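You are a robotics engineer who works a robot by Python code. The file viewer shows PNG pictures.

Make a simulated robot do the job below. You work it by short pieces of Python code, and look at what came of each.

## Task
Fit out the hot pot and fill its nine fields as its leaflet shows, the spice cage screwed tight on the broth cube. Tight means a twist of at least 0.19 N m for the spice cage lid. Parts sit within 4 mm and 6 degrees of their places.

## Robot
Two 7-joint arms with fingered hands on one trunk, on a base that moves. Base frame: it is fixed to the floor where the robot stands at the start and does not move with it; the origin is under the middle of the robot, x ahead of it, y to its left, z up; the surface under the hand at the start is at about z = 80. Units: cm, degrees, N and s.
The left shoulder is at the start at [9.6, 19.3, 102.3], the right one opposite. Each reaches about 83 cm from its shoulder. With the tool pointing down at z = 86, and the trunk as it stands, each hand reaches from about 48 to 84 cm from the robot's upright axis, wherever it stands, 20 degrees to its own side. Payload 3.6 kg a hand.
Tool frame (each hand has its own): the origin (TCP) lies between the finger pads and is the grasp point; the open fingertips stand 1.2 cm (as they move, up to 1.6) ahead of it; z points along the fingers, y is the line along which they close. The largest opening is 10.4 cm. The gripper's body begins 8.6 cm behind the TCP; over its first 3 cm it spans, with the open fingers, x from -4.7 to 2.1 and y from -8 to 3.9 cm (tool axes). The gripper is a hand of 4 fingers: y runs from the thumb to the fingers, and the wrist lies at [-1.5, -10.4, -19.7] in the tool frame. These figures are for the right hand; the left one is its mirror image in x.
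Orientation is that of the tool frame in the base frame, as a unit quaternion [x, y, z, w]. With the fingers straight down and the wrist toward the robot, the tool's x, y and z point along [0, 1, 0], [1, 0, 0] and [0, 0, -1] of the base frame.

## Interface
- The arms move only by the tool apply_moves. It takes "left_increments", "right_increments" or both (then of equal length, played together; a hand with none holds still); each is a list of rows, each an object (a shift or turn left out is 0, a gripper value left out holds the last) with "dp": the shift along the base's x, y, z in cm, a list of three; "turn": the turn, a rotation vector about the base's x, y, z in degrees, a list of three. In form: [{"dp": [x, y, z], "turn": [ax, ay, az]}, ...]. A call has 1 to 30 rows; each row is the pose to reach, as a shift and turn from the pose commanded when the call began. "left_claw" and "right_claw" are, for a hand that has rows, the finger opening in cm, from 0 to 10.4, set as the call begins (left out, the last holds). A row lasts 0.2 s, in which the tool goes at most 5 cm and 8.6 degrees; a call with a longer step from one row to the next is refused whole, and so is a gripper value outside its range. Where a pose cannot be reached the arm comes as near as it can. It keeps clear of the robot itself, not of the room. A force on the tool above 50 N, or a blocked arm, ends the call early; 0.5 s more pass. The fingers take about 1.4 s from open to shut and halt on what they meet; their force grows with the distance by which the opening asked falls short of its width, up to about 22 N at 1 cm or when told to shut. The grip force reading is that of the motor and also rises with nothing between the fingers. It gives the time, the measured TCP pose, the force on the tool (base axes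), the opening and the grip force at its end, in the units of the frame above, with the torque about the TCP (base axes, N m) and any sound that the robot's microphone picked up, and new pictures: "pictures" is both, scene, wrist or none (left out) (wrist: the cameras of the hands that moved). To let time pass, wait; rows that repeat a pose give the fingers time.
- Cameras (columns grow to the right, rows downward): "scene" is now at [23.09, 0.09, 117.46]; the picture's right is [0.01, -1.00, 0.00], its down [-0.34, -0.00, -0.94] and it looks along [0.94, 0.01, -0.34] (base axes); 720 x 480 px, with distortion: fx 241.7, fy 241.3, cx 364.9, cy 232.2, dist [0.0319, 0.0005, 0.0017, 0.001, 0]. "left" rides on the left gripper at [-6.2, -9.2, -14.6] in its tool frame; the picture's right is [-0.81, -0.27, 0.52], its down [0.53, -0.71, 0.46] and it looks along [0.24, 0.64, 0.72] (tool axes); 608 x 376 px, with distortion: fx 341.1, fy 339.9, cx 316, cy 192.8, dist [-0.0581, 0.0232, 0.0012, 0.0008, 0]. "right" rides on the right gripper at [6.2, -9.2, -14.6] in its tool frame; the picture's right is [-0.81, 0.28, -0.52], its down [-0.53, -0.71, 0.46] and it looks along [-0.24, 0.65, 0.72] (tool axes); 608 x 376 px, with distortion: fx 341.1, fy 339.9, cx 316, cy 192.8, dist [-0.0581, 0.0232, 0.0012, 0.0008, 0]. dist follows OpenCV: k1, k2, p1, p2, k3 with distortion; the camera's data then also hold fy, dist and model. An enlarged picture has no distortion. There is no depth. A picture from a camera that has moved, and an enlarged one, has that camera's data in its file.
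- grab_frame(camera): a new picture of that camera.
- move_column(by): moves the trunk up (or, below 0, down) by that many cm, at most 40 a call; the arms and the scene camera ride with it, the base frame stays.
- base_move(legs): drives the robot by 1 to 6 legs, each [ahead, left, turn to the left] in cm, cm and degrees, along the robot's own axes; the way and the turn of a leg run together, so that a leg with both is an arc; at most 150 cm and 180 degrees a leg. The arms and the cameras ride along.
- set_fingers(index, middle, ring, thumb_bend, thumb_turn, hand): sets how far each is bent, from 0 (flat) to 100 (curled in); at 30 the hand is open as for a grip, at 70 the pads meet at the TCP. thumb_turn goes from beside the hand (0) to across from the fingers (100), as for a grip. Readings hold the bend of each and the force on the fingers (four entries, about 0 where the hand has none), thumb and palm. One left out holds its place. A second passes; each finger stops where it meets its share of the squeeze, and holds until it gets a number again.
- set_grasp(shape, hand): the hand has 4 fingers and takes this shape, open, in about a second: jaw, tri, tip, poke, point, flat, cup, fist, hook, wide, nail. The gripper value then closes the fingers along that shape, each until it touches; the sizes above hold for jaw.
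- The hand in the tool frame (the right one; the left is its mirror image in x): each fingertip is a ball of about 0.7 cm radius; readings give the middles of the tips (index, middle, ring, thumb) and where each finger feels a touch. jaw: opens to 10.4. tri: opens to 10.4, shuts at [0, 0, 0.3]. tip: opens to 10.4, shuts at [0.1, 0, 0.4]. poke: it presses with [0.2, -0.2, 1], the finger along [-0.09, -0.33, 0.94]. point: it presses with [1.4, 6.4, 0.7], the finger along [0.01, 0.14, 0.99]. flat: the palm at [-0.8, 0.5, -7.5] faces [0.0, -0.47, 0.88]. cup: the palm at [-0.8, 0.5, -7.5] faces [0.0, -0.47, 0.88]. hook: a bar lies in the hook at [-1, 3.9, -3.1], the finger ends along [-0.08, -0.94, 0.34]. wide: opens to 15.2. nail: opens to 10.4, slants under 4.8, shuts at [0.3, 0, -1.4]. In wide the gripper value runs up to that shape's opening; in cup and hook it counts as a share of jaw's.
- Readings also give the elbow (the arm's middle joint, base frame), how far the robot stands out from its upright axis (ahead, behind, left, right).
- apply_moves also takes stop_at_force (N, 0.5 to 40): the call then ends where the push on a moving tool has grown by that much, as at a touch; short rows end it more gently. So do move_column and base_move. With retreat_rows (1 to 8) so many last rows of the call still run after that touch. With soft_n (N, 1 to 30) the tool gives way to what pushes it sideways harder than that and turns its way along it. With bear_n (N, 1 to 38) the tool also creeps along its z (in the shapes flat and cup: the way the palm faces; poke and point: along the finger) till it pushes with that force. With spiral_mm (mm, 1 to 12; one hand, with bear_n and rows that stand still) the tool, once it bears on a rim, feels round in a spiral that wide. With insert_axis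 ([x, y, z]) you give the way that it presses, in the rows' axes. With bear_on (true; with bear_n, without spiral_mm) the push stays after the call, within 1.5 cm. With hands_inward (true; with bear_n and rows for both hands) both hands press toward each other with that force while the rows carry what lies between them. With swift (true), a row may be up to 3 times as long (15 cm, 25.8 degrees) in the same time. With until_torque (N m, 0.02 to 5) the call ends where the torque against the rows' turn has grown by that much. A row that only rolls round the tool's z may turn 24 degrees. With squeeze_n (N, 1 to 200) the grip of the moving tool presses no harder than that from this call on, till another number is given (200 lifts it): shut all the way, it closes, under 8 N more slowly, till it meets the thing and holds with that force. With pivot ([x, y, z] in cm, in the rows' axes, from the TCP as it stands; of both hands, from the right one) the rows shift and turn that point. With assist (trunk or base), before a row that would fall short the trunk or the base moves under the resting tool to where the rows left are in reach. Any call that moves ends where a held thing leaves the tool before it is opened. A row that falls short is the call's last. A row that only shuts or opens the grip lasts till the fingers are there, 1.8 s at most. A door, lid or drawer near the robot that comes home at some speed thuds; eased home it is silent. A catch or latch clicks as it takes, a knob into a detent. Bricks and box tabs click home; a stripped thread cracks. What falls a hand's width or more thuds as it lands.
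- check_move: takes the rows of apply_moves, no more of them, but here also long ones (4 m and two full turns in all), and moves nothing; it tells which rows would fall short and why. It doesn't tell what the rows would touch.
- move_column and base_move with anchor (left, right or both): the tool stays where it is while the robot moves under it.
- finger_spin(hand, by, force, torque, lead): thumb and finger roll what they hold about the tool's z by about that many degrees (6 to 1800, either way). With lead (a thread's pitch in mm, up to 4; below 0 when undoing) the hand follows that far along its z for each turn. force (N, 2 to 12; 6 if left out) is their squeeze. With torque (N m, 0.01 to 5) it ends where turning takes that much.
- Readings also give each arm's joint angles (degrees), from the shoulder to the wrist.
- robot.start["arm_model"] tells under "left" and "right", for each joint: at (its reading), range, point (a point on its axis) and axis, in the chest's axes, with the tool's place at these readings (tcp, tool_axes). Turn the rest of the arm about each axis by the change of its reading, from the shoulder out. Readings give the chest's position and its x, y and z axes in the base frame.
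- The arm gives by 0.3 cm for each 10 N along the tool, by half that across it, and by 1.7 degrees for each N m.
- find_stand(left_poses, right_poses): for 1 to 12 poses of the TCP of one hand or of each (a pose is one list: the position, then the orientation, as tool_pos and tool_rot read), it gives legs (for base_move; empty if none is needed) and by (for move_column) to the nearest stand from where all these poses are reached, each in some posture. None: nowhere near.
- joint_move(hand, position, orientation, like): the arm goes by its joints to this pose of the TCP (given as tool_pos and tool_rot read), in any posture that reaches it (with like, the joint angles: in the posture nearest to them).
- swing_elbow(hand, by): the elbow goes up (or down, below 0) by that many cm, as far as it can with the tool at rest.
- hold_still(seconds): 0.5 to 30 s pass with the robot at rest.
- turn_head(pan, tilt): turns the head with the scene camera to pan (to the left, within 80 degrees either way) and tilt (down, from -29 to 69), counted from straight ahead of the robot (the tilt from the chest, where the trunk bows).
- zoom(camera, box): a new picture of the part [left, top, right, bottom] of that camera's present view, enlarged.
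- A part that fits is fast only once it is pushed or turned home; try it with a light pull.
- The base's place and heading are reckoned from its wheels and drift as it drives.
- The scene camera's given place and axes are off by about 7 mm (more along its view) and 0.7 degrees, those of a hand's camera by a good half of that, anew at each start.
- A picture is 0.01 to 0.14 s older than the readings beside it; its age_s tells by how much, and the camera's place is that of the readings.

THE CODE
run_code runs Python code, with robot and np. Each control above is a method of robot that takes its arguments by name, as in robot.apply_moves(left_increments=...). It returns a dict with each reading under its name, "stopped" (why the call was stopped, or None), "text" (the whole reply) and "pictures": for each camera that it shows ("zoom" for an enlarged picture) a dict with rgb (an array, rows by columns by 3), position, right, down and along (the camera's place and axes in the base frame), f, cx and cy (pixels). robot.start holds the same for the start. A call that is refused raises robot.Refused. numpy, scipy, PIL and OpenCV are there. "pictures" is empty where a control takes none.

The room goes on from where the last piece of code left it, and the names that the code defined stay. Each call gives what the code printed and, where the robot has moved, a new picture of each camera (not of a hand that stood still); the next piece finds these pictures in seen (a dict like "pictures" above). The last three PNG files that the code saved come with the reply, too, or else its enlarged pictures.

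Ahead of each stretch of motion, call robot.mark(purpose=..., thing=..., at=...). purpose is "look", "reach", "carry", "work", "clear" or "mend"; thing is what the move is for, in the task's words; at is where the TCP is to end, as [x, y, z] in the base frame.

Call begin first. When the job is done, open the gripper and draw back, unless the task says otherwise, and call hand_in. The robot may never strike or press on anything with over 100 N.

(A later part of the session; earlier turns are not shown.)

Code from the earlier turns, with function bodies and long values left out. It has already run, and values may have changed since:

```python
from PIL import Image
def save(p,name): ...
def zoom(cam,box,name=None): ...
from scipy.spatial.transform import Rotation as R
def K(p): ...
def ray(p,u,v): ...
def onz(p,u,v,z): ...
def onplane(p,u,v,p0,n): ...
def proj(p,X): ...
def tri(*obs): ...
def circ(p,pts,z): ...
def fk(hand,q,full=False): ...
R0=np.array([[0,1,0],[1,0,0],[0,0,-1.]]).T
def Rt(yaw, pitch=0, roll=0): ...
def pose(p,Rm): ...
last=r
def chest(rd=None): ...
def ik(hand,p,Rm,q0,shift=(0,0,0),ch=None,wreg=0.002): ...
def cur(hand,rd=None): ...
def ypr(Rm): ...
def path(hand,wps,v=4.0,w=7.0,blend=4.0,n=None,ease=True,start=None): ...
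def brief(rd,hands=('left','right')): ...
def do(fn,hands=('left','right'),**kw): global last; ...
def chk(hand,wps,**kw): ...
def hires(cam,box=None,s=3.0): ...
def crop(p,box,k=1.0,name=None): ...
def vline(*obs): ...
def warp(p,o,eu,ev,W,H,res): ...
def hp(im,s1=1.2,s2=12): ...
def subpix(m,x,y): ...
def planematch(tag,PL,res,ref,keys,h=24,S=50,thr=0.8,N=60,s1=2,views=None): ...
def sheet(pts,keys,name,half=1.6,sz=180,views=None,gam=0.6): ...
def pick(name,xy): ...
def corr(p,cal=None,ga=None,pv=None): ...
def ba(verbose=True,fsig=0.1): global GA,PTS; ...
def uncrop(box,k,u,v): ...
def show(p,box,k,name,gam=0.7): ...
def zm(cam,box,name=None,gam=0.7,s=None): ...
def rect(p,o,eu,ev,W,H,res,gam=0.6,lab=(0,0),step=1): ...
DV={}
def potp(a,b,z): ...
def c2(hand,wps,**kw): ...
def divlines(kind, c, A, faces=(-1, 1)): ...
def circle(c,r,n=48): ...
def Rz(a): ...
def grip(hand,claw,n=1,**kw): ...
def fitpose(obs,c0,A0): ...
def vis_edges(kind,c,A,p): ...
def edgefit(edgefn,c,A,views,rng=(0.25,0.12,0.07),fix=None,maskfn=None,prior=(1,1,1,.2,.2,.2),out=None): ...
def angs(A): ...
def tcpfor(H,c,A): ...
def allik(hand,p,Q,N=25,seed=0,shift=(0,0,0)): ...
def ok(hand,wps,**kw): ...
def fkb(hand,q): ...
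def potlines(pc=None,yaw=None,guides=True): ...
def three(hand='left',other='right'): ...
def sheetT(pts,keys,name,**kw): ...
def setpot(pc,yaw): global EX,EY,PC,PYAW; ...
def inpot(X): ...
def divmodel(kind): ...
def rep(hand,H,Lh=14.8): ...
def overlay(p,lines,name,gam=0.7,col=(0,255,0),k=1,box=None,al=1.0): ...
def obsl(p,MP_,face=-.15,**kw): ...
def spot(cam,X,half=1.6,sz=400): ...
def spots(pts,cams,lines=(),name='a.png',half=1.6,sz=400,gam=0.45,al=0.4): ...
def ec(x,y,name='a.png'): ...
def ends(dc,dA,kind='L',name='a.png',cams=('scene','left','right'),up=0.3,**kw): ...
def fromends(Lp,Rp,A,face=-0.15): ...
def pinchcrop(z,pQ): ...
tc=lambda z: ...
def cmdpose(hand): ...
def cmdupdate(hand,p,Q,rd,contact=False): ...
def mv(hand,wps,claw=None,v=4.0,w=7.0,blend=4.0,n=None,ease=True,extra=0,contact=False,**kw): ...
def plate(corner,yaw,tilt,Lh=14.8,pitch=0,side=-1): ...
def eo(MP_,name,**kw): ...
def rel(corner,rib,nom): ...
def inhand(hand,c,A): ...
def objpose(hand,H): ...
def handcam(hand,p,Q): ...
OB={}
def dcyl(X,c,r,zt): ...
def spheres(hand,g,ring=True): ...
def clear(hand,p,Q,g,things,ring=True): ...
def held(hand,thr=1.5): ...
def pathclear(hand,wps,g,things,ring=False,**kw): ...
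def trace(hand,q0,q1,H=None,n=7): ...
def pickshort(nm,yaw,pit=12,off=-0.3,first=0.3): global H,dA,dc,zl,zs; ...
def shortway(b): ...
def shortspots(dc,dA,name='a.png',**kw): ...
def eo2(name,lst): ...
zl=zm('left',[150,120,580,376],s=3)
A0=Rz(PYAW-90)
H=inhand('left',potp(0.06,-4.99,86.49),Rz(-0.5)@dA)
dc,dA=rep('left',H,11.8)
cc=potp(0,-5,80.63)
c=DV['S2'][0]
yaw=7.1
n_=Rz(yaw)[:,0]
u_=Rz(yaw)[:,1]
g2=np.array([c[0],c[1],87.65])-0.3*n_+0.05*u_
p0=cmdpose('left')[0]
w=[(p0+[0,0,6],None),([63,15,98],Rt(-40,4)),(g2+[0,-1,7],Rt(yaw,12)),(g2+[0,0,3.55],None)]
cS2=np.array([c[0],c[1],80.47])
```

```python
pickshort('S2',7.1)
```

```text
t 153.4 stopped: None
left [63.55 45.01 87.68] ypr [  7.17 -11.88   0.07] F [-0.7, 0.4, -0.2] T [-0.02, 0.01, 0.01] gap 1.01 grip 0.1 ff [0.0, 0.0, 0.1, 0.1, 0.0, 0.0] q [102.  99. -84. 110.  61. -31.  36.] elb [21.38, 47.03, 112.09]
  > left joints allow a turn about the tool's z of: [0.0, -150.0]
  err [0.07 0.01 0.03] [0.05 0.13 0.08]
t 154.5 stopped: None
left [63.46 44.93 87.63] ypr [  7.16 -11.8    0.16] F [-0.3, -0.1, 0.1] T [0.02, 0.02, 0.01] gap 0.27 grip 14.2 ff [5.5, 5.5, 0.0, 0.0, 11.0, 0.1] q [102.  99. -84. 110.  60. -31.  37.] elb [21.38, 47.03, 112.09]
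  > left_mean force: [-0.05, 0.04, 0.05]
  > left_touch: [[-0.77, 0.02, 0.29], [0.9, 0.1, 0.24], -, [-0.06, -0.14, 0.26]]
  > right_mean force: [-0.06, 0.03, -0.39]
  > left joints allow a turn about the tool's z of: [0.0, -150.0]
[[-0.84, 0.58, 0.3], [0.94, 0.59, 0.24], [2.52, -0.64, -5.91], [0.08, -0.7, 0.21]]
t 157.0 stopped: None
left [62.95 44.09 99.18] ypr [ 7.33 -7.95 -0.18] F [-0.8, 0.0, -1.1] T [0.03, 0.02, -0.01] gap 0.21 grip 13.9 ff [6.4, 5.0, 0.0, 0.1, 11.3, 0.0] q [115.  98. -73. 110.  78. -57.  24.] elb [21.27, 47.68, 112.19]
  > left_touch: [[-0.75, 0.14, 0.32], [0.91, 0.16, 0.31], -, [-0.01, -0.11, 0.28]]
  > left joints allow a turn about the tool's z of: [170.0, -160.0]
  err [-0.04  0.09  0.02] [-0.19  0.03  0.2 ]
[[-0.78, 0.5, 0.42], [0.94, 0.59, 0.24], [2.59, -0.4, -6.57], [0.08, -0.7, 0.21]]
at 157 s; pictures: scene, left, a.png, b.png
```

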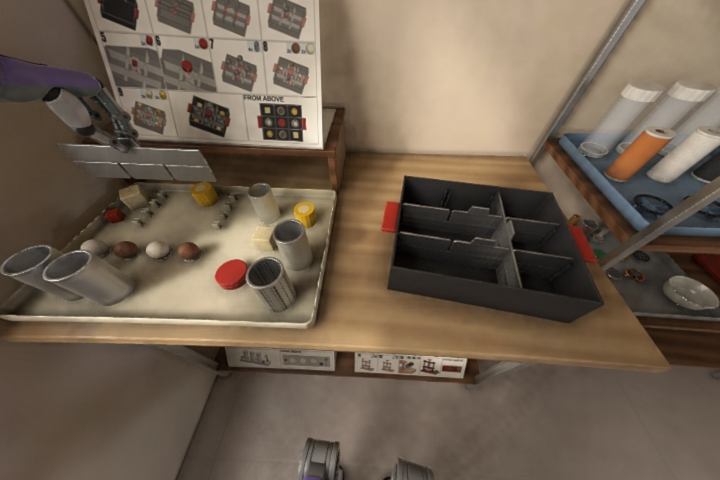

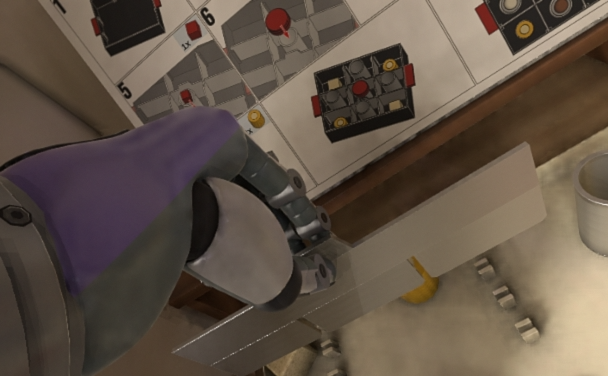

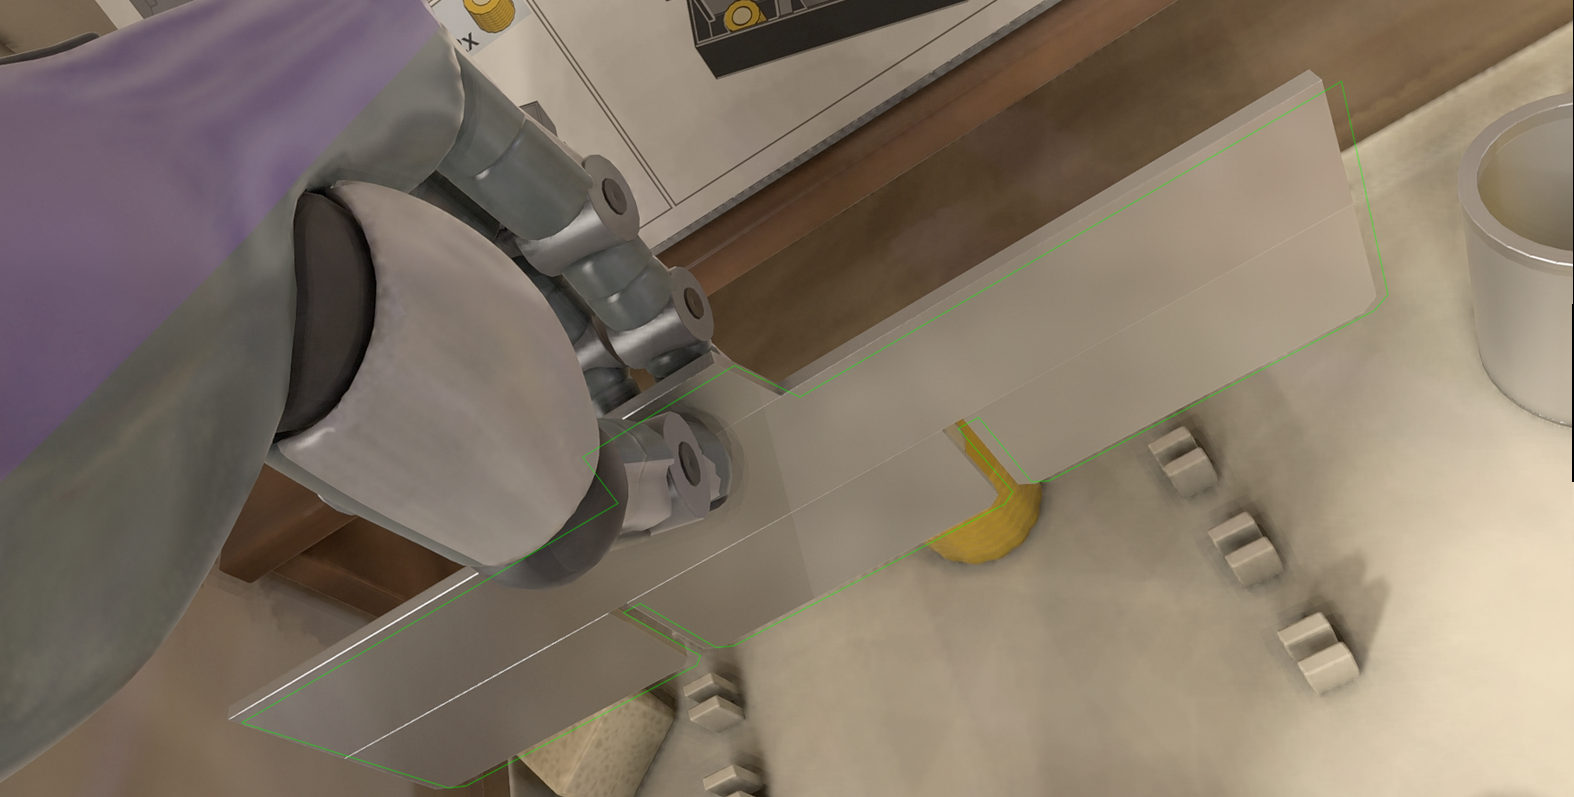

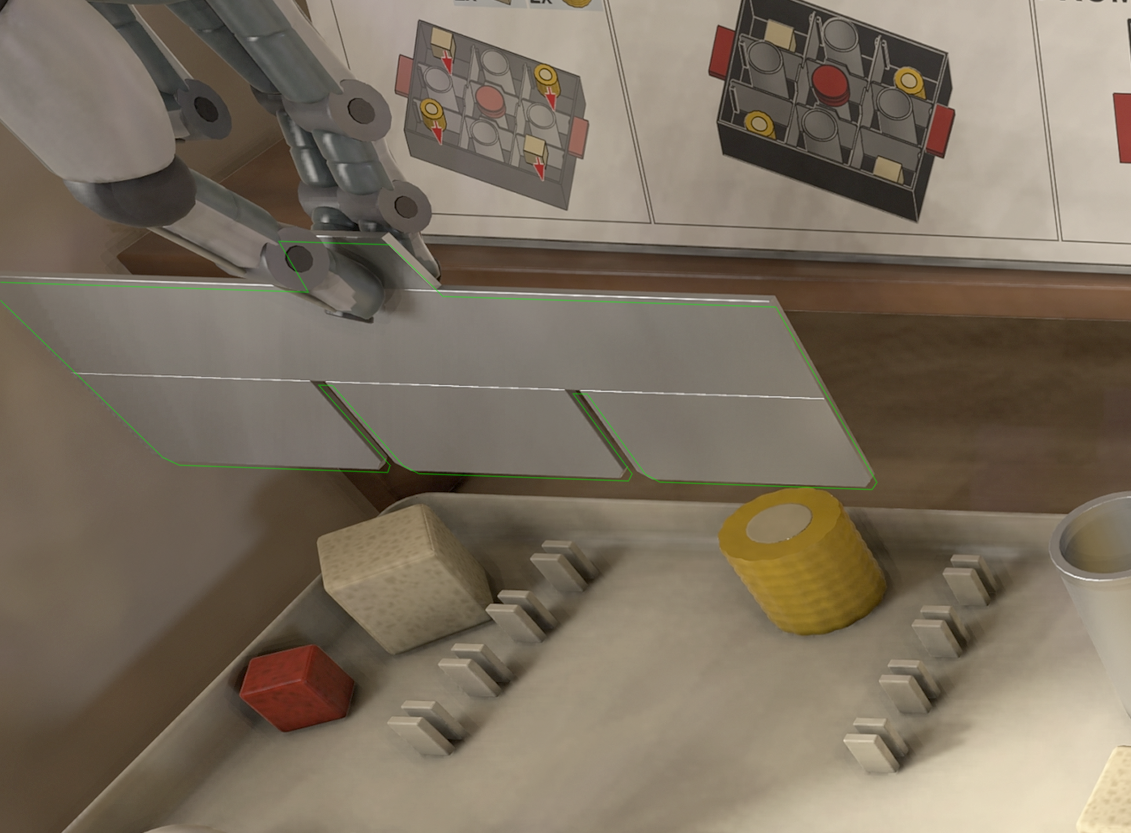

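```python
PIC={}
PIC['s_cubes']=zm('scene',[90,170,170,235],s=12)
PIC['l_S2']=zl
PIC['s_tray']=zm('scene',[0,170,340,330],s=5)
# S1's in-hand pose, as calibrated at the pot
Q1=R.from_euler('ZYX',[-91.22,-5.97,0.59],degrees=True).as_matrix()@R0
p1=np.array([65.57,-22.99,87.44])
H1=(Q1.T@(potp(0,-4.96,80.4)-p1),Q1.T@A0)
print(H1,angs(H1[1]),H,angs(H[1]))
H=H1
print(objpose('left',H)[0],angs(objpose('left',H)[1]),dc)
w=shortway(5)
print(ok('left',w))
mv('left',w,v=3.2,w=6,blend=3,extra=1)
dc,dA=rep('left',H,11.8)
spots([dc+dA@np.r_[0,m] for m in((11.6,0),(4,0),(-4,0),(-11.6,0))],('scene','right'),divlines('S',dc,dA)+potlines(),'a.png',half=2.0,sz=420)
```

```text
(array([-0.18, -0.88,  6.99]), array([[-0.  ,  1.  ,  0.01],
       [ 0.99, -0.  ,  0.1 ],
       [ 0.1 ,  0.01, -0.99]])) [ 90.05  -5.97 179.41] (array([-0.05, -1.21,  7.09]), array([[-0.  ,  1.  ,  0.  ],
       [ 0.98,  0.  ,  0.21],
       [ 0.21,  0.  , -0.98]])) [ 90.02 -11.98 179.98]
[63.11 43.85 92.12] [ 7.09 -2.02 -0.62] [62.98 44.02 91.97]
OK
t 161.7 stopped: None
left [ 65.8  -12.99  95.62] ypr [-91.18  -5.95   0.63] F [0.2, 0.0, -1.1] T [0.01, 0.01, -0.01] gap 0.23 grip 13.9 ff [6.1, 5.1, 0.1, 0.0, 11.3, 0.0] q [115.  20. -75.  87. 102. -63. -28.] elb [52.81, 23.93, 108.41]
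  > left_touch: [[-0.86, 0.08, 0.31], [0.87, 0.17, 0.34], -, [0.01, -0.21, 0.32]]
  > left joints allow a turn about the tool's z of: [80.0, -190.0]
  err [ 0.02  0.04 -0.02] [ 0.02 -0.04  0.04]
part: mid [ 0.    5.01 88.6 ] ang [-91.2    0.     0.01] ends [11.8   5.01 88.6 ] [-11.8    5.01  88.59]
at 162 s; pictures: scene, left, a.png
```

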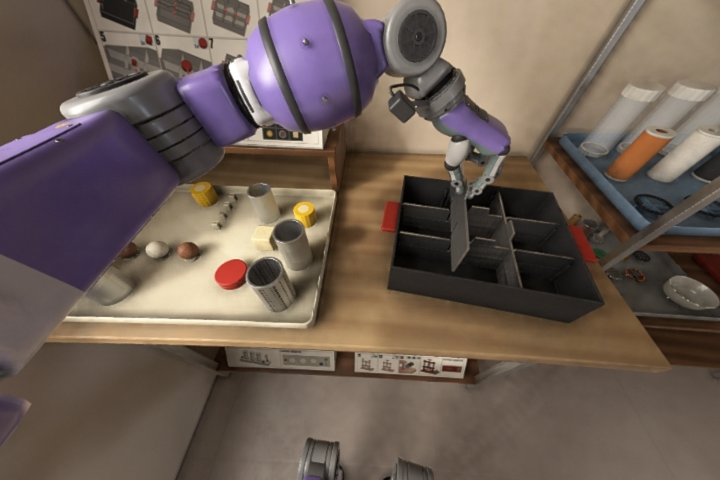

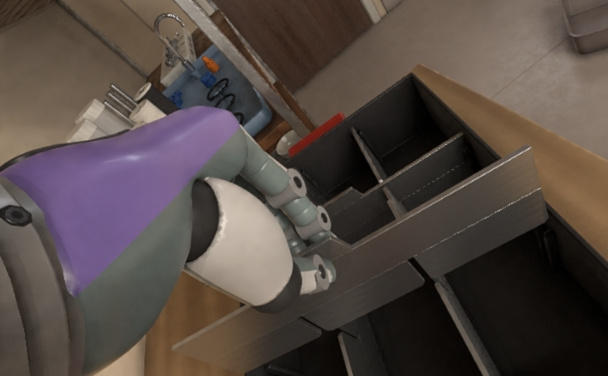

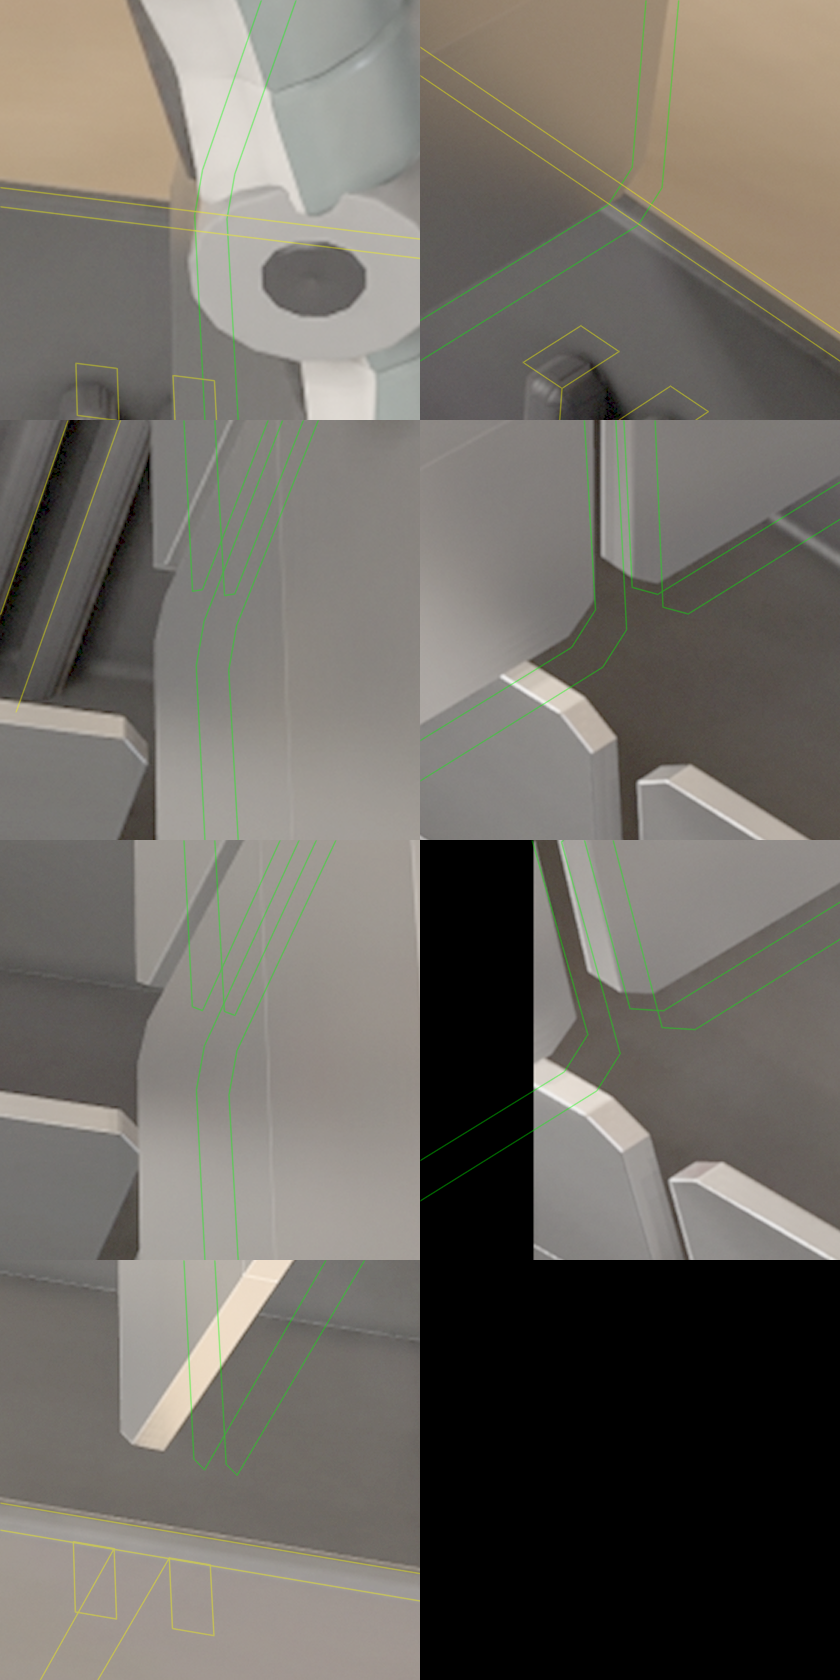

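```python
def refit(pairs,dc,dA,kind='S',name='a.png'):
    m=divmodel(kind);V=np.vstack([np.c_[np.full(len(m),0.15*s),m] for s in(-1,1)])
    obs=[]
    for real,mod in pairs:
        p,x,y=ec(*mod,name);uv=proj(p,dc+V@dA.T);k=np.argmin(np.linalg.norm(uv-[x,y],axis=1))
        print(V[k],np.round(uv[k]-[x,y]),end='; ')
        obs.append((p,V[k],uv[k]+np.array(real)-np.array(mod)))
    return obs
obs=refit([((154,568),(193,591)),((657,581),(688,613)),((633,577),(663,607)),((137,983),(193,1009)),((652,993),(695,1029)),((621,991),(662,1027)),((133,1443),(205,1469)),((163,1451),(237,1475)),((637,172),(662,190))],dc,dA)
# add top corners
spots([dc+dA@np.r_[0,m] for m in((11.6,6.6),(-11.6,6.6))],('scene','right'),divlines('S',dc,dA)+potlines(),'b.png',half=2.0,sz=420)
c_,A_=fitpose(obs,dc,dA);print(inpot(c_),angs(A_))
```

```text
[-0.15  4.52  0.  ] [-1. -0.]; [0.15 4.52 0.  ] [-0.  0.]; [0.15 4.22 0.3 ] [-1. -0.]; [-0.15 -3.48  0.  ] [-1. -3.]; [ 0.15 -3.48  0.  ] [-0.  0.]; [ 0.15 -3.78  0.3 ] [-0.  0.]; [ -0.15 -11.8    0.3 ] [-1.  0.]; [  0.15 -11.8    0.3 ] [-0. -0.]; [ 0.15 11.8   0.3 ] [-0. -3.]; res 2.0
[ 0.14  5.49 88.58] [-92.16   6.46   0.  ]
at 162 s; pictures: b.png
```

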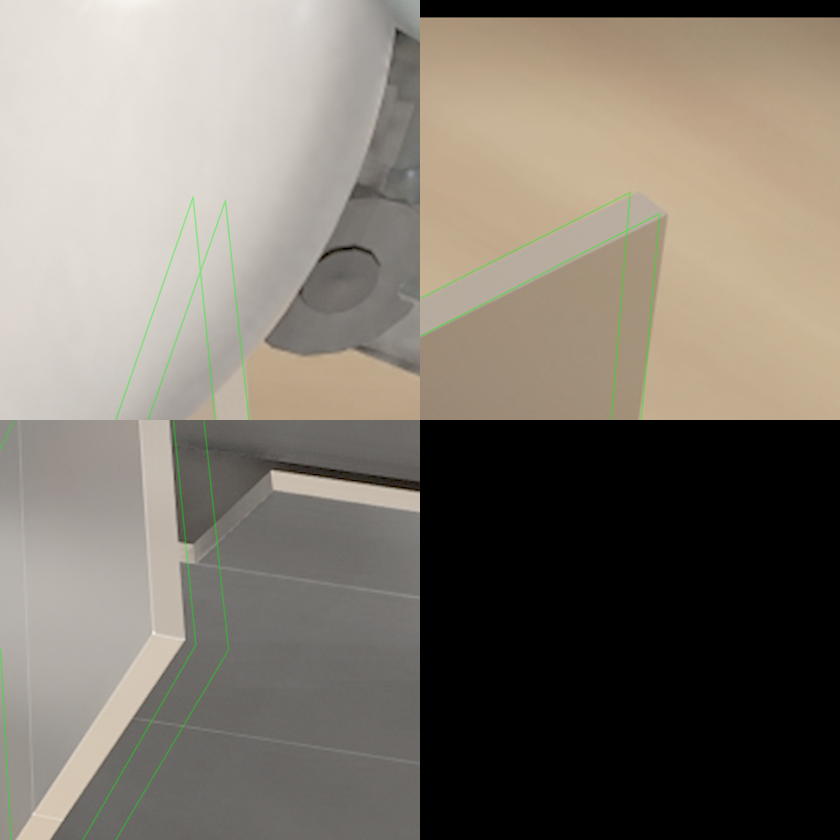

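```python
obs+=refit([((667,215),(660,214)),((637,192),(631,193)),((153,633),(196,644)),((185,639),(229,650))],dc,dA,name='b.png')
c_,A_=fitpose(obs,dc,dA);print(inpot(c_),angs(A_))
H=inhand('left',c_,A_)
w=[tcpfor(H,potp(0,5.02,88.35),A0)]
print(ypr(w[0][1]),w[0][0],ok('left',w))
mv('left',w,v=0.25,w=1.0,extra=1)
dc,dA=rep('left',H,11.8)
spots([dc+dA@np.r_[0,m] for m in((11.6,0),(4,0),(-4,0),(-11.6,0))],('scene','right'),divlines('S',dc,dA)+potlines(),'a.png',half=2.0,sz=420)
```

```text
[ 0.15 11.8   6.6 ] [-1. -1.]; [-0.15 11.8   6.6 ] [-1. -1.]; [ -0.15 -11.8    6.6 ] [-1.  0.]; [  0.15 -11.8    6.6 ] [-1. -1.]; res 2.1
[ 0.14  5.49 88.55] [-92.08   2.52   0.08]
[-90.33  -8.49   0.48] [ 65.66 -13.17  95.45] OK
t 163.0 stopped: None
left [ 65.54 -13.27  95.54] ypr [-90.5   -8.26   0.5 ] F [0.5, -0.8, -1.7] T [0.0, -0.01, 0.0] gap 0.23 grip 13.7 ff [6.0, 5.1, 0.1, 0.0, 10.9, 0.0] q [114.  21. -74.  88. 101. -61. -28.] elb [52.78, 24.54, 107.67]
  > left_touch: [[-0.82, 0.04, 0.3], [0.91, 0.15, 0.27], -, [0.03, -0.18, 0.31]]
  > left joints allow a turn about the tool's z of: [80.0, -200.0]
  err [-0.12 -0.1   0.09] [ 0.23 -0.02 -0.17]
part: mid [-0.02  5.01 88.37] ang [-91.24   0.05   0.  ] ends [11.78  5.   88.37] [-11.82   5.01  88.37]
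at 163 s; pictures: scene, a.png
```

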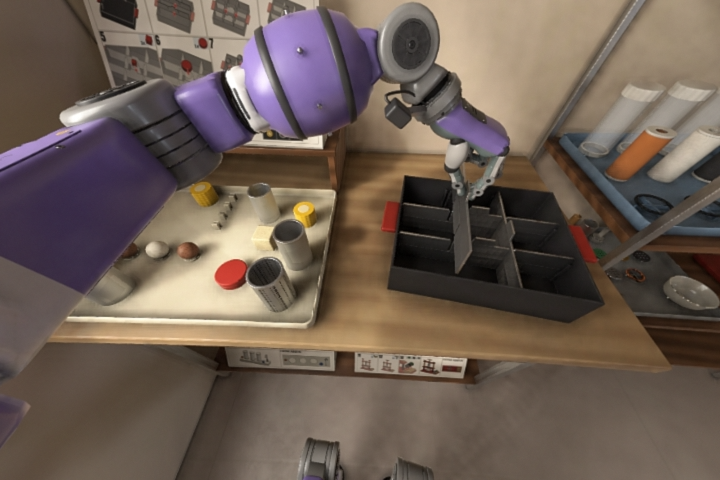

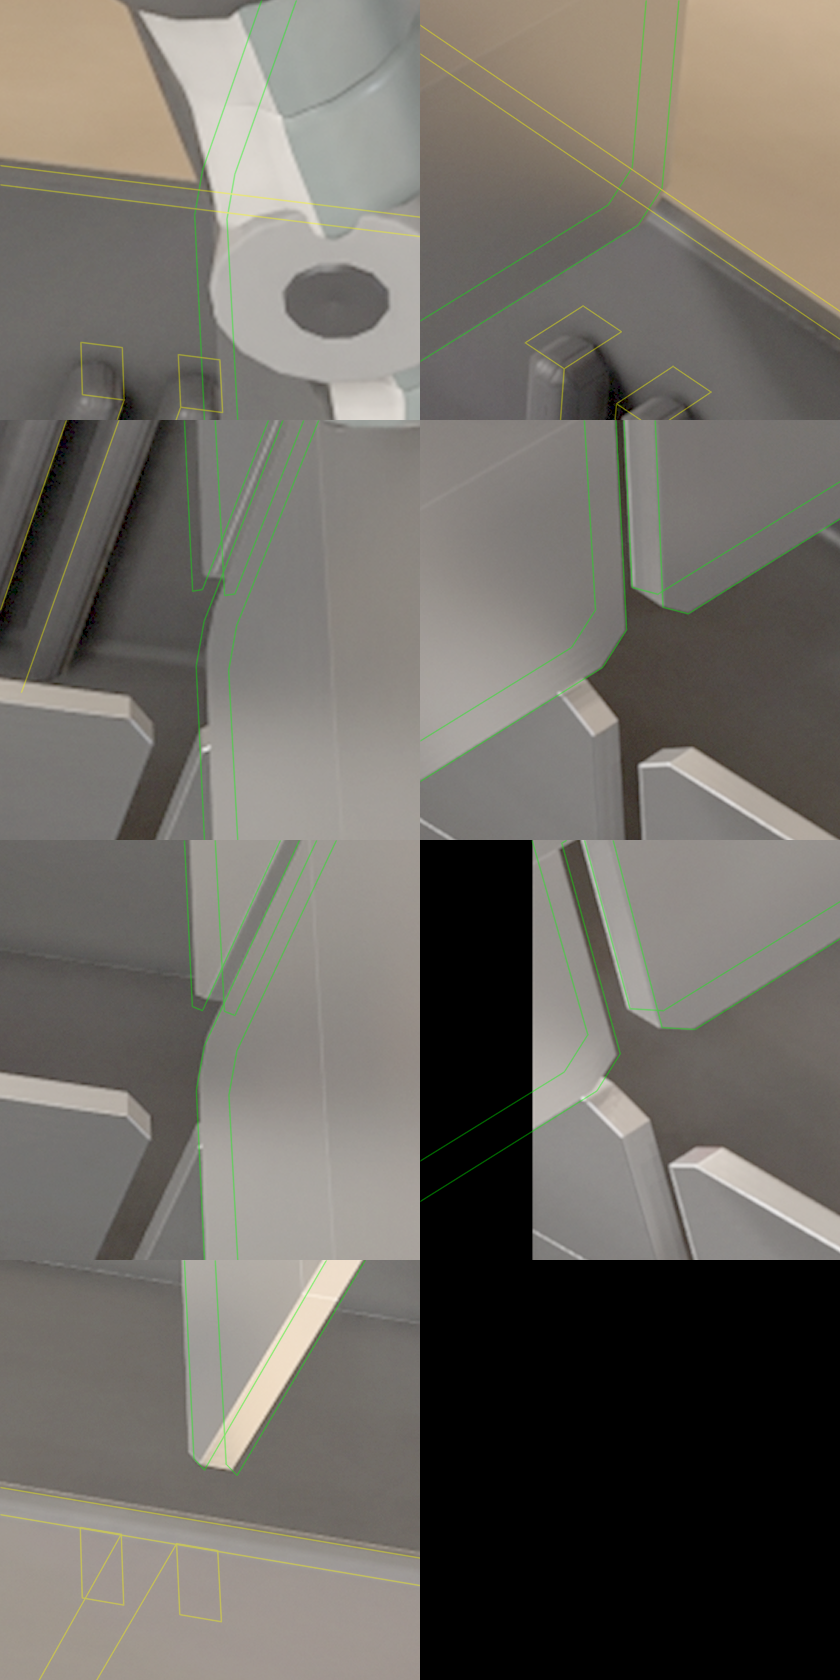

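```python
H=inhand('left',potp(0.02,4.96,88.42),Rz(-0.35)@dA)
mv('left',[tcpfor(H,potp(0,5.03,88.1),A0),tcpfor(H,potp(0,5.03,85.0),A0)],v=0.3,w=0.5,blend=0.05,stop_at_force=2.5)
if not last['stopped'] and last['left_force'][2]<1.0:
    mv('left',[tcpfor(H,potp(0,5.03,80.4),A0)],v=0.55,w=0.5,stop_at_force=3.5,contact=True)
dc,dA=rep('left',H,11.8)
cc=potp(0,5,80.63)
spots([cc+A0@np.r_[0,m] for m in((11.6,6.6),(4,6.6),(-4,6.6),(-11.6,6.6))],('scene','right'),divlines('S',cc,A0)+potlines(),'a.png',half=2.0,sz=380)
```

```text
t 166.1 stopped: None
left [ 65.5  -13.25  92.14] ypr [-90.15  -8.26   0.47] F [0.3, -0.5, -1.1] T [0.01, 0.01, 0.0] gap 0.11 grip 13.9 ff [5.2, 5.7, 0.1, 0.0, 11.1, 0.1] q [110.  21. -76.  89.  98. -59. -29.] elb [52.54, 24.92, 105.97]
  > left_touch: [[-0.8, -0.06, 0.37], [0.79, 0.14, 0.19], -, [0.01, -0.25, 0.25]]
  > left joints allow a turn about the tool's z of: [90.0, -200.0]
  err [-0.12 -0.13  0.09] [ 0.23  0.01 -0.17]
Traceback (most recent call last):
  File "code124", line 3, in <module>
    if not last['stopped'] and last['left_force'][2]<1.0:
                               ~~~~^^^^^^^^^^^^^^
KeyError: 'left_force'
at 166 s; pictures: scene, left
```

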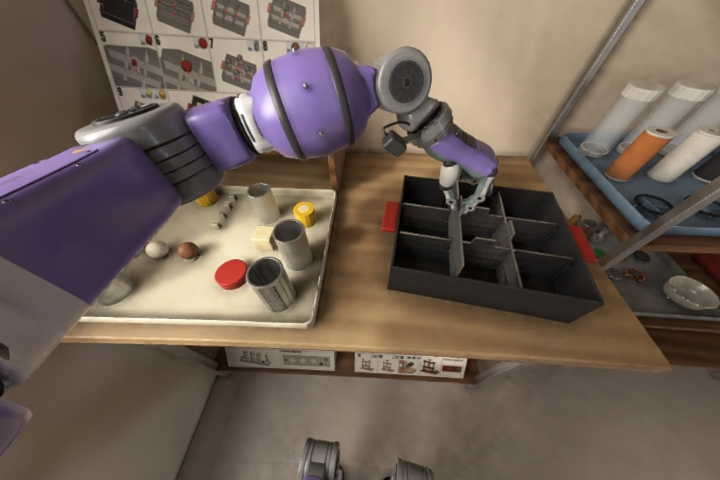

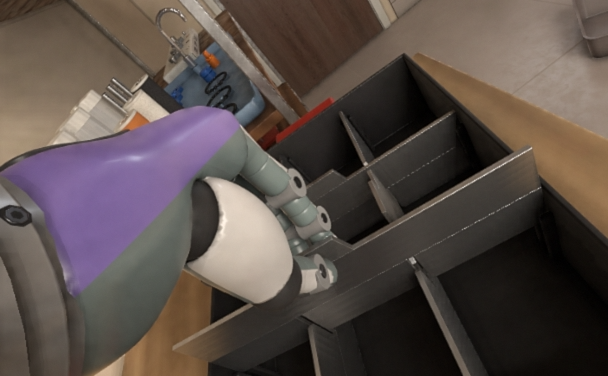

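```python
print([k for k in last.keys()])
mv('left',[tcpfor(H,potp(0,5.06,80.35),A0)],v=0.55,w=0.5,stop_at_force=3.5,contact=True)
dc,dA=rep('left',H,11.8)
cc=potp(0,5,80.63)
spots([cc+A0@np.r_[0,m] for m in((11.6,6.6),(4,6.6),(-4,6.6),(-11.6,6.6))],('scene','right'),divlines('S',cc,A0)+potlines(),'a.png',half=2.0,sz=380)
```

```text
['stopped', 'text', 't', 'left_tool_pos', 'left_tool_rot', 'left_ft_force', 'left_torque', 'left_finger_gap', 'left_grasp_force', 'left_shape', 'left_bend', 'left_finger forces', 'left_fingertips', 'left_touch', 'left_joint angles', 'left_elbow', 'right_tool_pos', 'right_tool_rot', 'right_ft_force', 'right_torque', 'right_finger_gap', 'right_grasp_force', 'right_shape', 'right_bend', 'right_finger forces', 'right_fingertips', 'right_joint angles', 'right_elbow', "left joints allow a turn about the tool's z of", 'trunk travel left (down, up)', 'robot x, y, heading', 'stands out', 'chest position', 'chest axes', 'head pan, tilt', 'pictures']
t 168.9 stopped: stopped in row 11 (left hand): the force on the tool changed by as much as was asked; the commanded pose now lies on the row's line, as far along as the tool got
left [ 65.53 -13.14  87.81] ypr [-90.03  -8.38   0.46] F [0.7, 0.8, -0.2] T [0.03, -0.04, 0.01] gap 0.11 grip 14.2 ff [5.6, 6.0, 0.1, 0.0, 11.7, 0.0] q [106.  22. -78.  88.  96. -55. -32.] elb [52.18, 24.47, 103.44]
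  > left_touch: [[-0.79, -0.01, 0.3], [0.8, 0.16, 0.28], -, [-0.01, -0.21, 0.31]]
  > left joints allow a turn about the tool's z of: [100.0, -200.0]
  > stopped in row 11 (left hand): the force on the tool changed by as much as was asked; the commanded pose now lies on the row's line, as far along as the tool got
  err [-0.09 -0.05  0.41] [ 0.11  0.02 -0.06]
part: mid [-0.09  5.02 80.76] ang [-91.27   0.11  -0.02] ends [11.71  5.01 80.76] [-11.89   5.03  80.76]
at 169 s; pictures: scene, left, a.png
```

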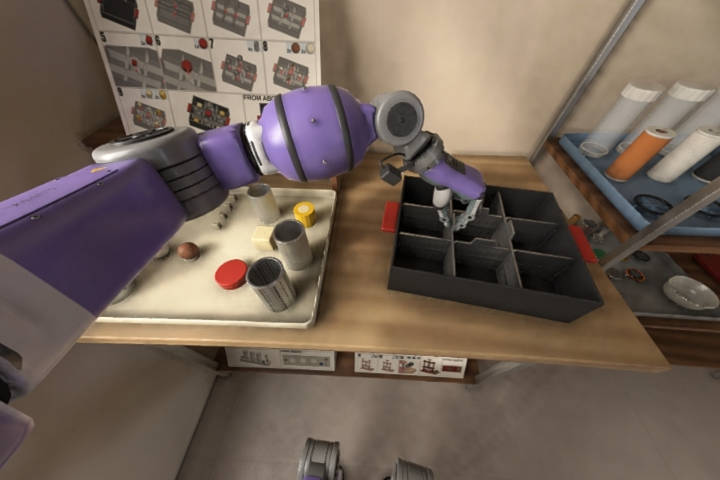

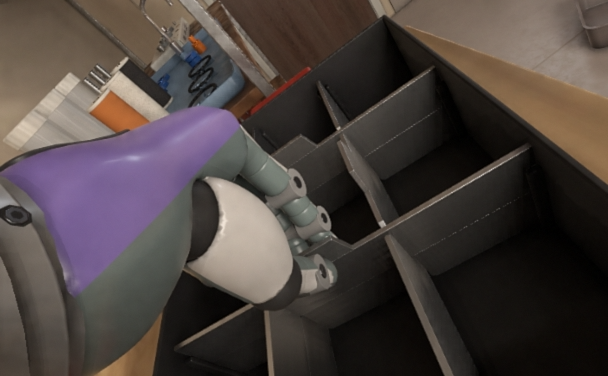

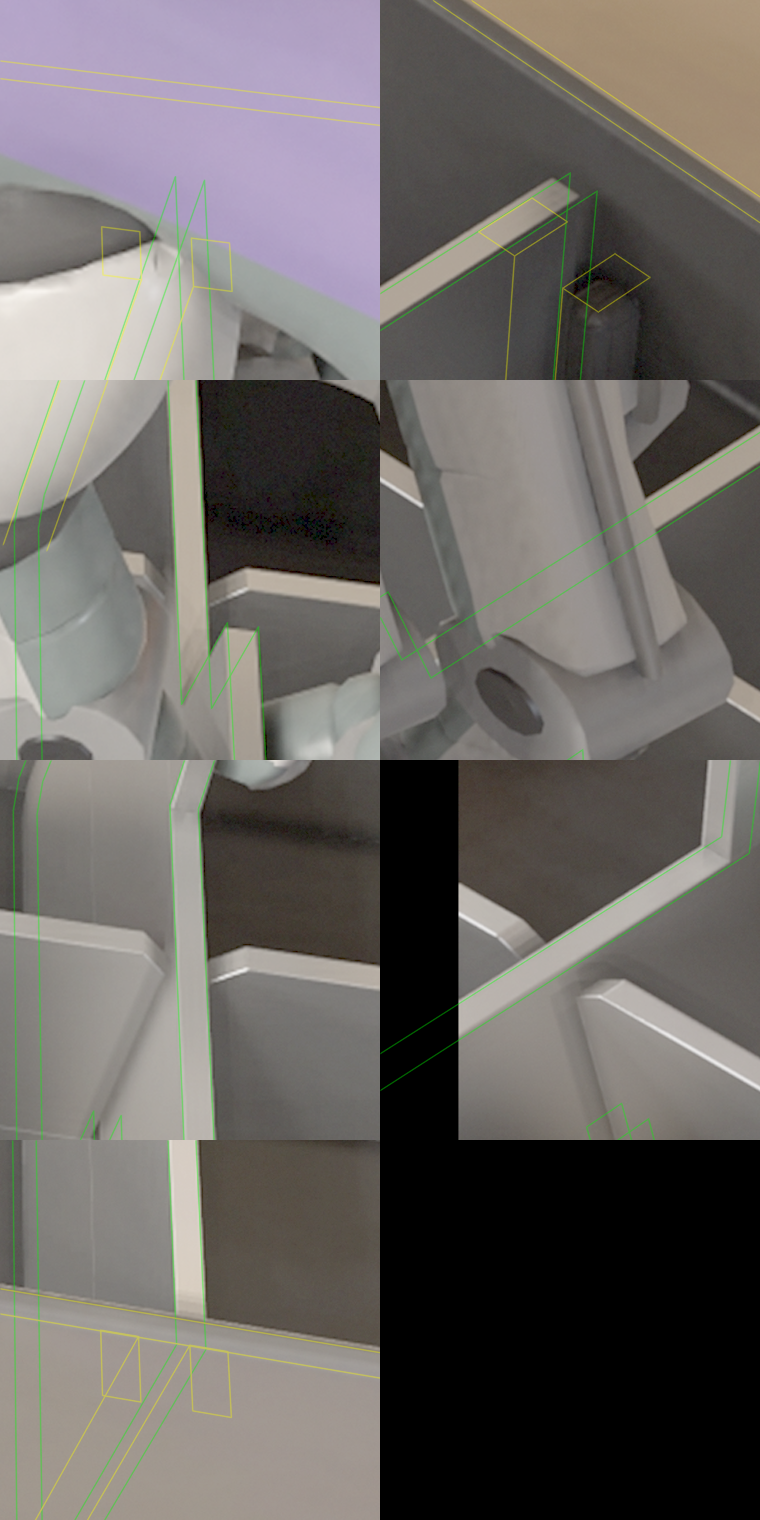

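```python
p=PIC['s_tray'];Image.fromarray((255*(p['rgb']/255.)**0.7).astype(np.uint8)).save('a.png')
z=zm('scene',[205,225,325,320],'b.png',s=10)
print(OB)
import os;print(sorted(os.listdir('.')))
```

```text
{'ballA': array([54.18, 37.46, 82.06]), 'ballB': array([53.57, 43.36, 82.2 ]), 'ballC': array([52.52, 49.21, 82.22]), 'ballD': array([51.88, 55.21, 82.23]), 'cupM': array([46.69, 35.93, 89.66])}
['.link', '.mark', '.new', '.shown', 'a.png', 'b.png', 'c.png', 'l1.png', 'l2.png', 'l3.png', 'l4.png', 'leaf.png', 'now.json', 'pics', 'pot.png', 'printed.txt', 'tray.png']
at 169 s; pictures: a.png, b.png
```

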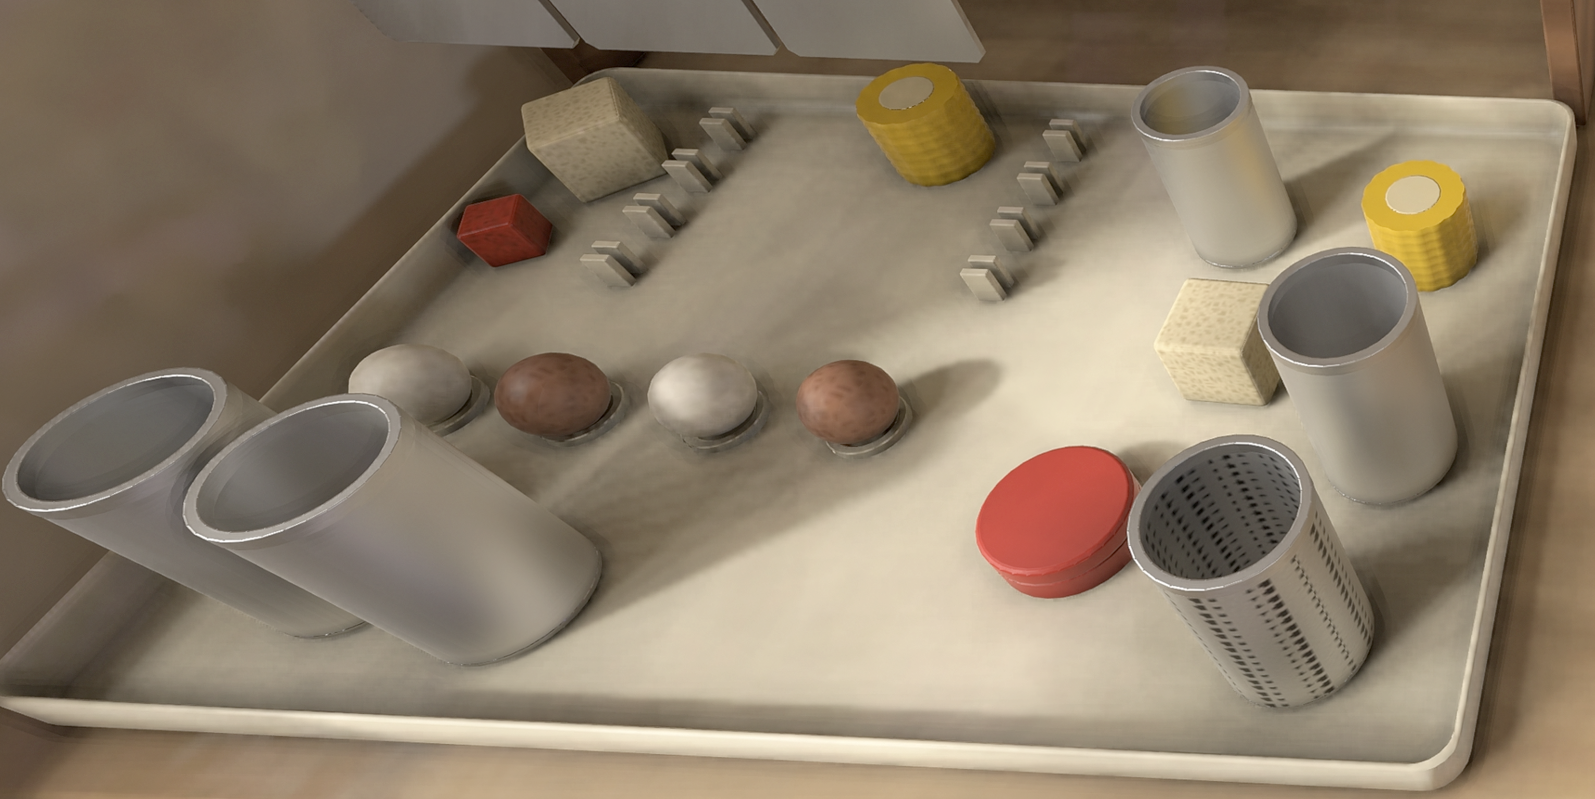

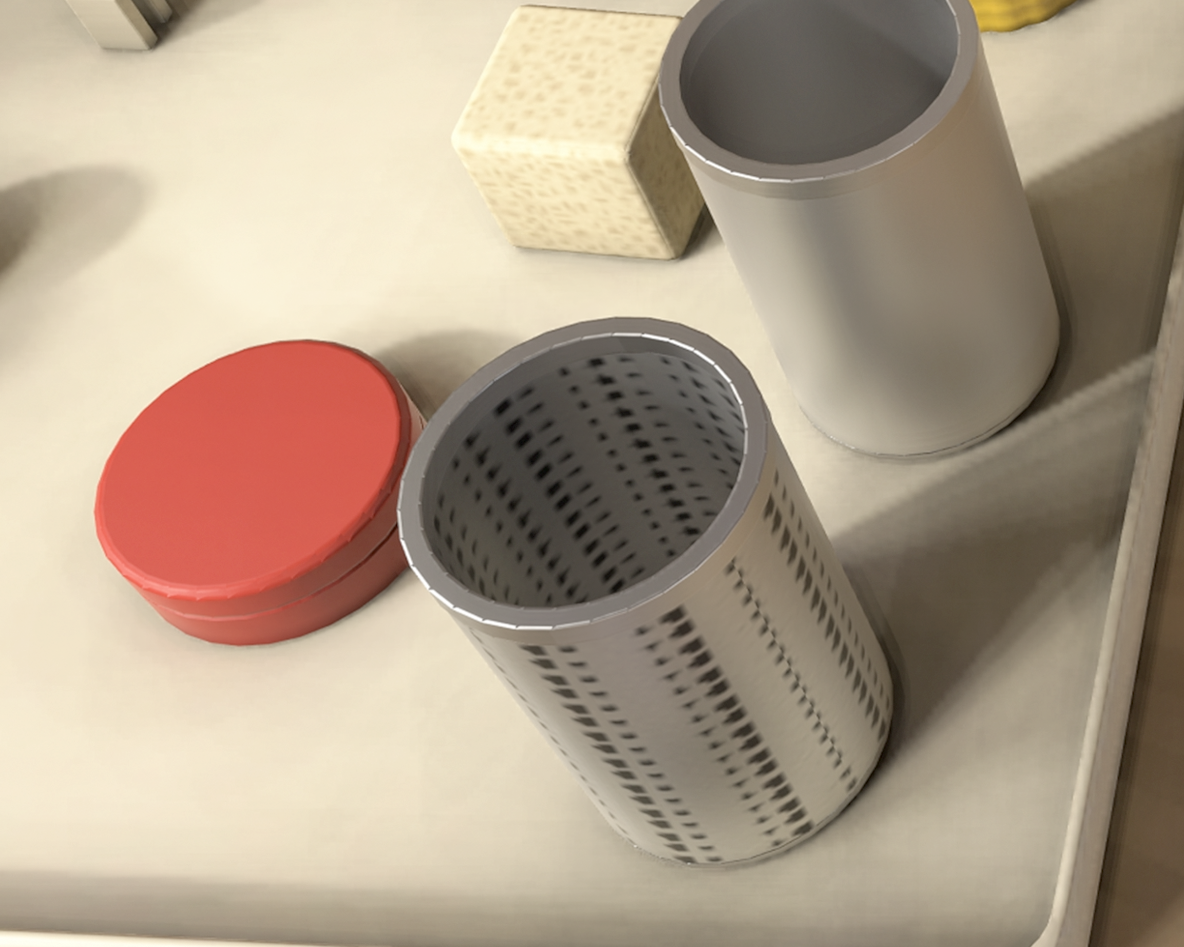

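View /leaf.png

```text
The path /leaf.png does not exist. Please provide a valid path.
```

```python
print(os.getcwd())
for n in ['leaf.png','l1.png','l2.png','l3.png','l4.png','pot.png']:
    print(n,Image.open(n).size)
Image.open('leaf.png').save('a.png');Image.open('l1.png').save('b.png');Image.open('l2.png').save('c.png')
```

```text
/workdir/runs/start0
leaf.png (720, 482)
l1.png (720, 482)
l2.png (720, 482)
l3.png (720, 482)
l4.png (720, 482)
pot.png (720, 482)
at 169 s; pictures: a.png, b.png, c.png
```

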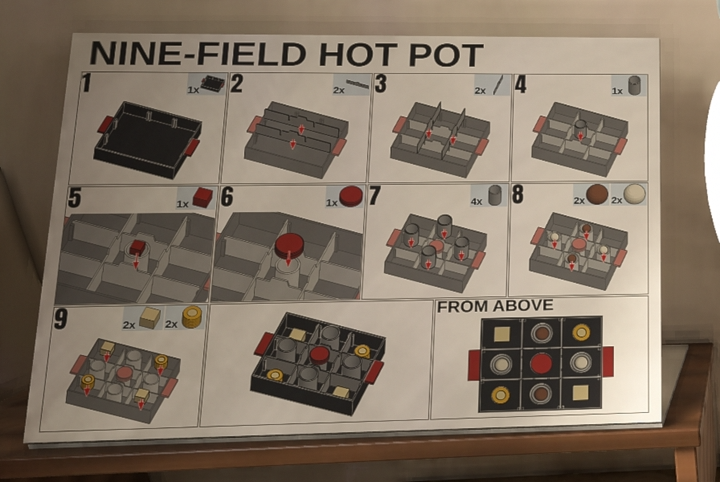

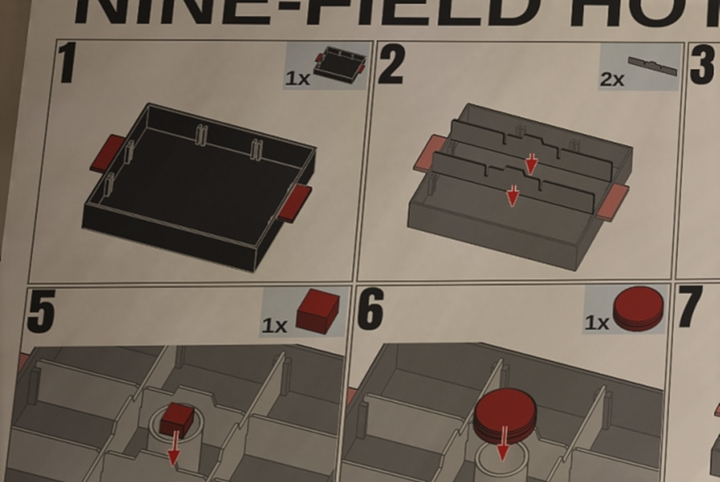

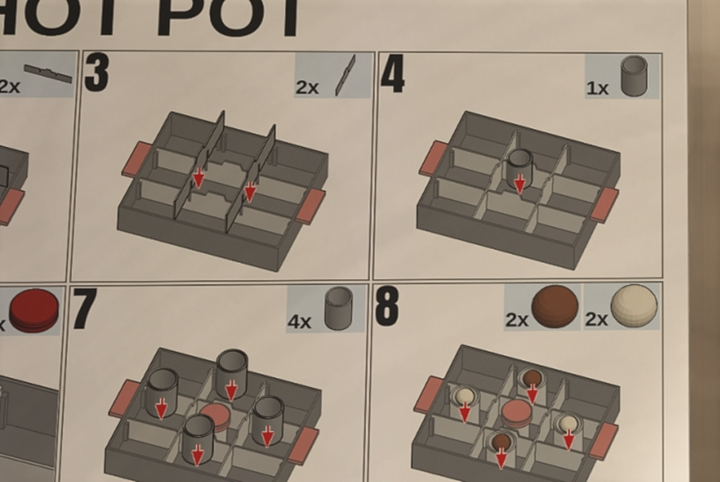

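```python
def cyl(c,r,z0,z1,ri=None):
    L=[circle([c[0],c[1],z0],r),circle([c[0],c[1],z1],r)]
    if ri: L.append(circle([c[0],c[1],z1],ri))
    return L
p=PIC['s_tray']
rims={'cage':[(1131,113),(1145,86),(1175,71),(1205,67),(1238,76),(1251,95),(1236,124),(1205,139),(1172,142),(1143,134)],
'B':[(1259,317),(1275,279),(1310,255),(1350,247),(1395,258),(1418,293),(1405,335),(1370,362),(1325,368),(1282,356)],
'perf':[(1128,528),(1145,485),(1190,448),(1240,435),(1290,449),(1317,495),(1298,548),(1255,582),(1205,591),(1152,574)],
'M':[(185,515),(210,470),(270,420),(340,394),(388,401),(401,425),(375,475),(315,520),(245,541),(198,536)]}
for k,v in rims.items():
    print(k,[circ(p,v,z) for z in (88.45,89.6)])
L=cyl((67.17,26.77),2.4,80.45,88.45,2.0)+cyl((48.4,16.7),2.72,80.45,89.6,2.3)+cyl((56.6,16.2),2.72,80.45,89.6,2.3)+cyl((45,45.55),2.72,80.45,89.6,2.3)+cyl((44.97,52),2.72,80.45,89.6,2.3)+cyl((51,26.7),2.83,80.45,82.4)
overlay(p,L,'a.png',al=0.5)
```

```text
cage [(array([67.17, 26.66]), np.float64(4.87), np.float64(0.063)), (array([65.98, 25.7 ]), np.float64(4.7), np.float64(0.061))]
B [(array([57.77, 16.5 ]), np.float64(5.74), np.float64(0.066)), (array([56.9 , 15.88]), np.float64(5.54), np.float64(0.063))]
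perf [(array([49.1 , 16.99]), np.float64(5.74), np.float64(0.067)), (array([48.53, 16.35]), np.float64(5.54), np.float64(0.065))]
M [(array([45.47, 47.19]), np.float64(5.61), np.float64(0.062)), (array([45.02, 45.52]), np.float64(5.42), np.float64(0.06))]
at 169 s; pictures: a.png
```

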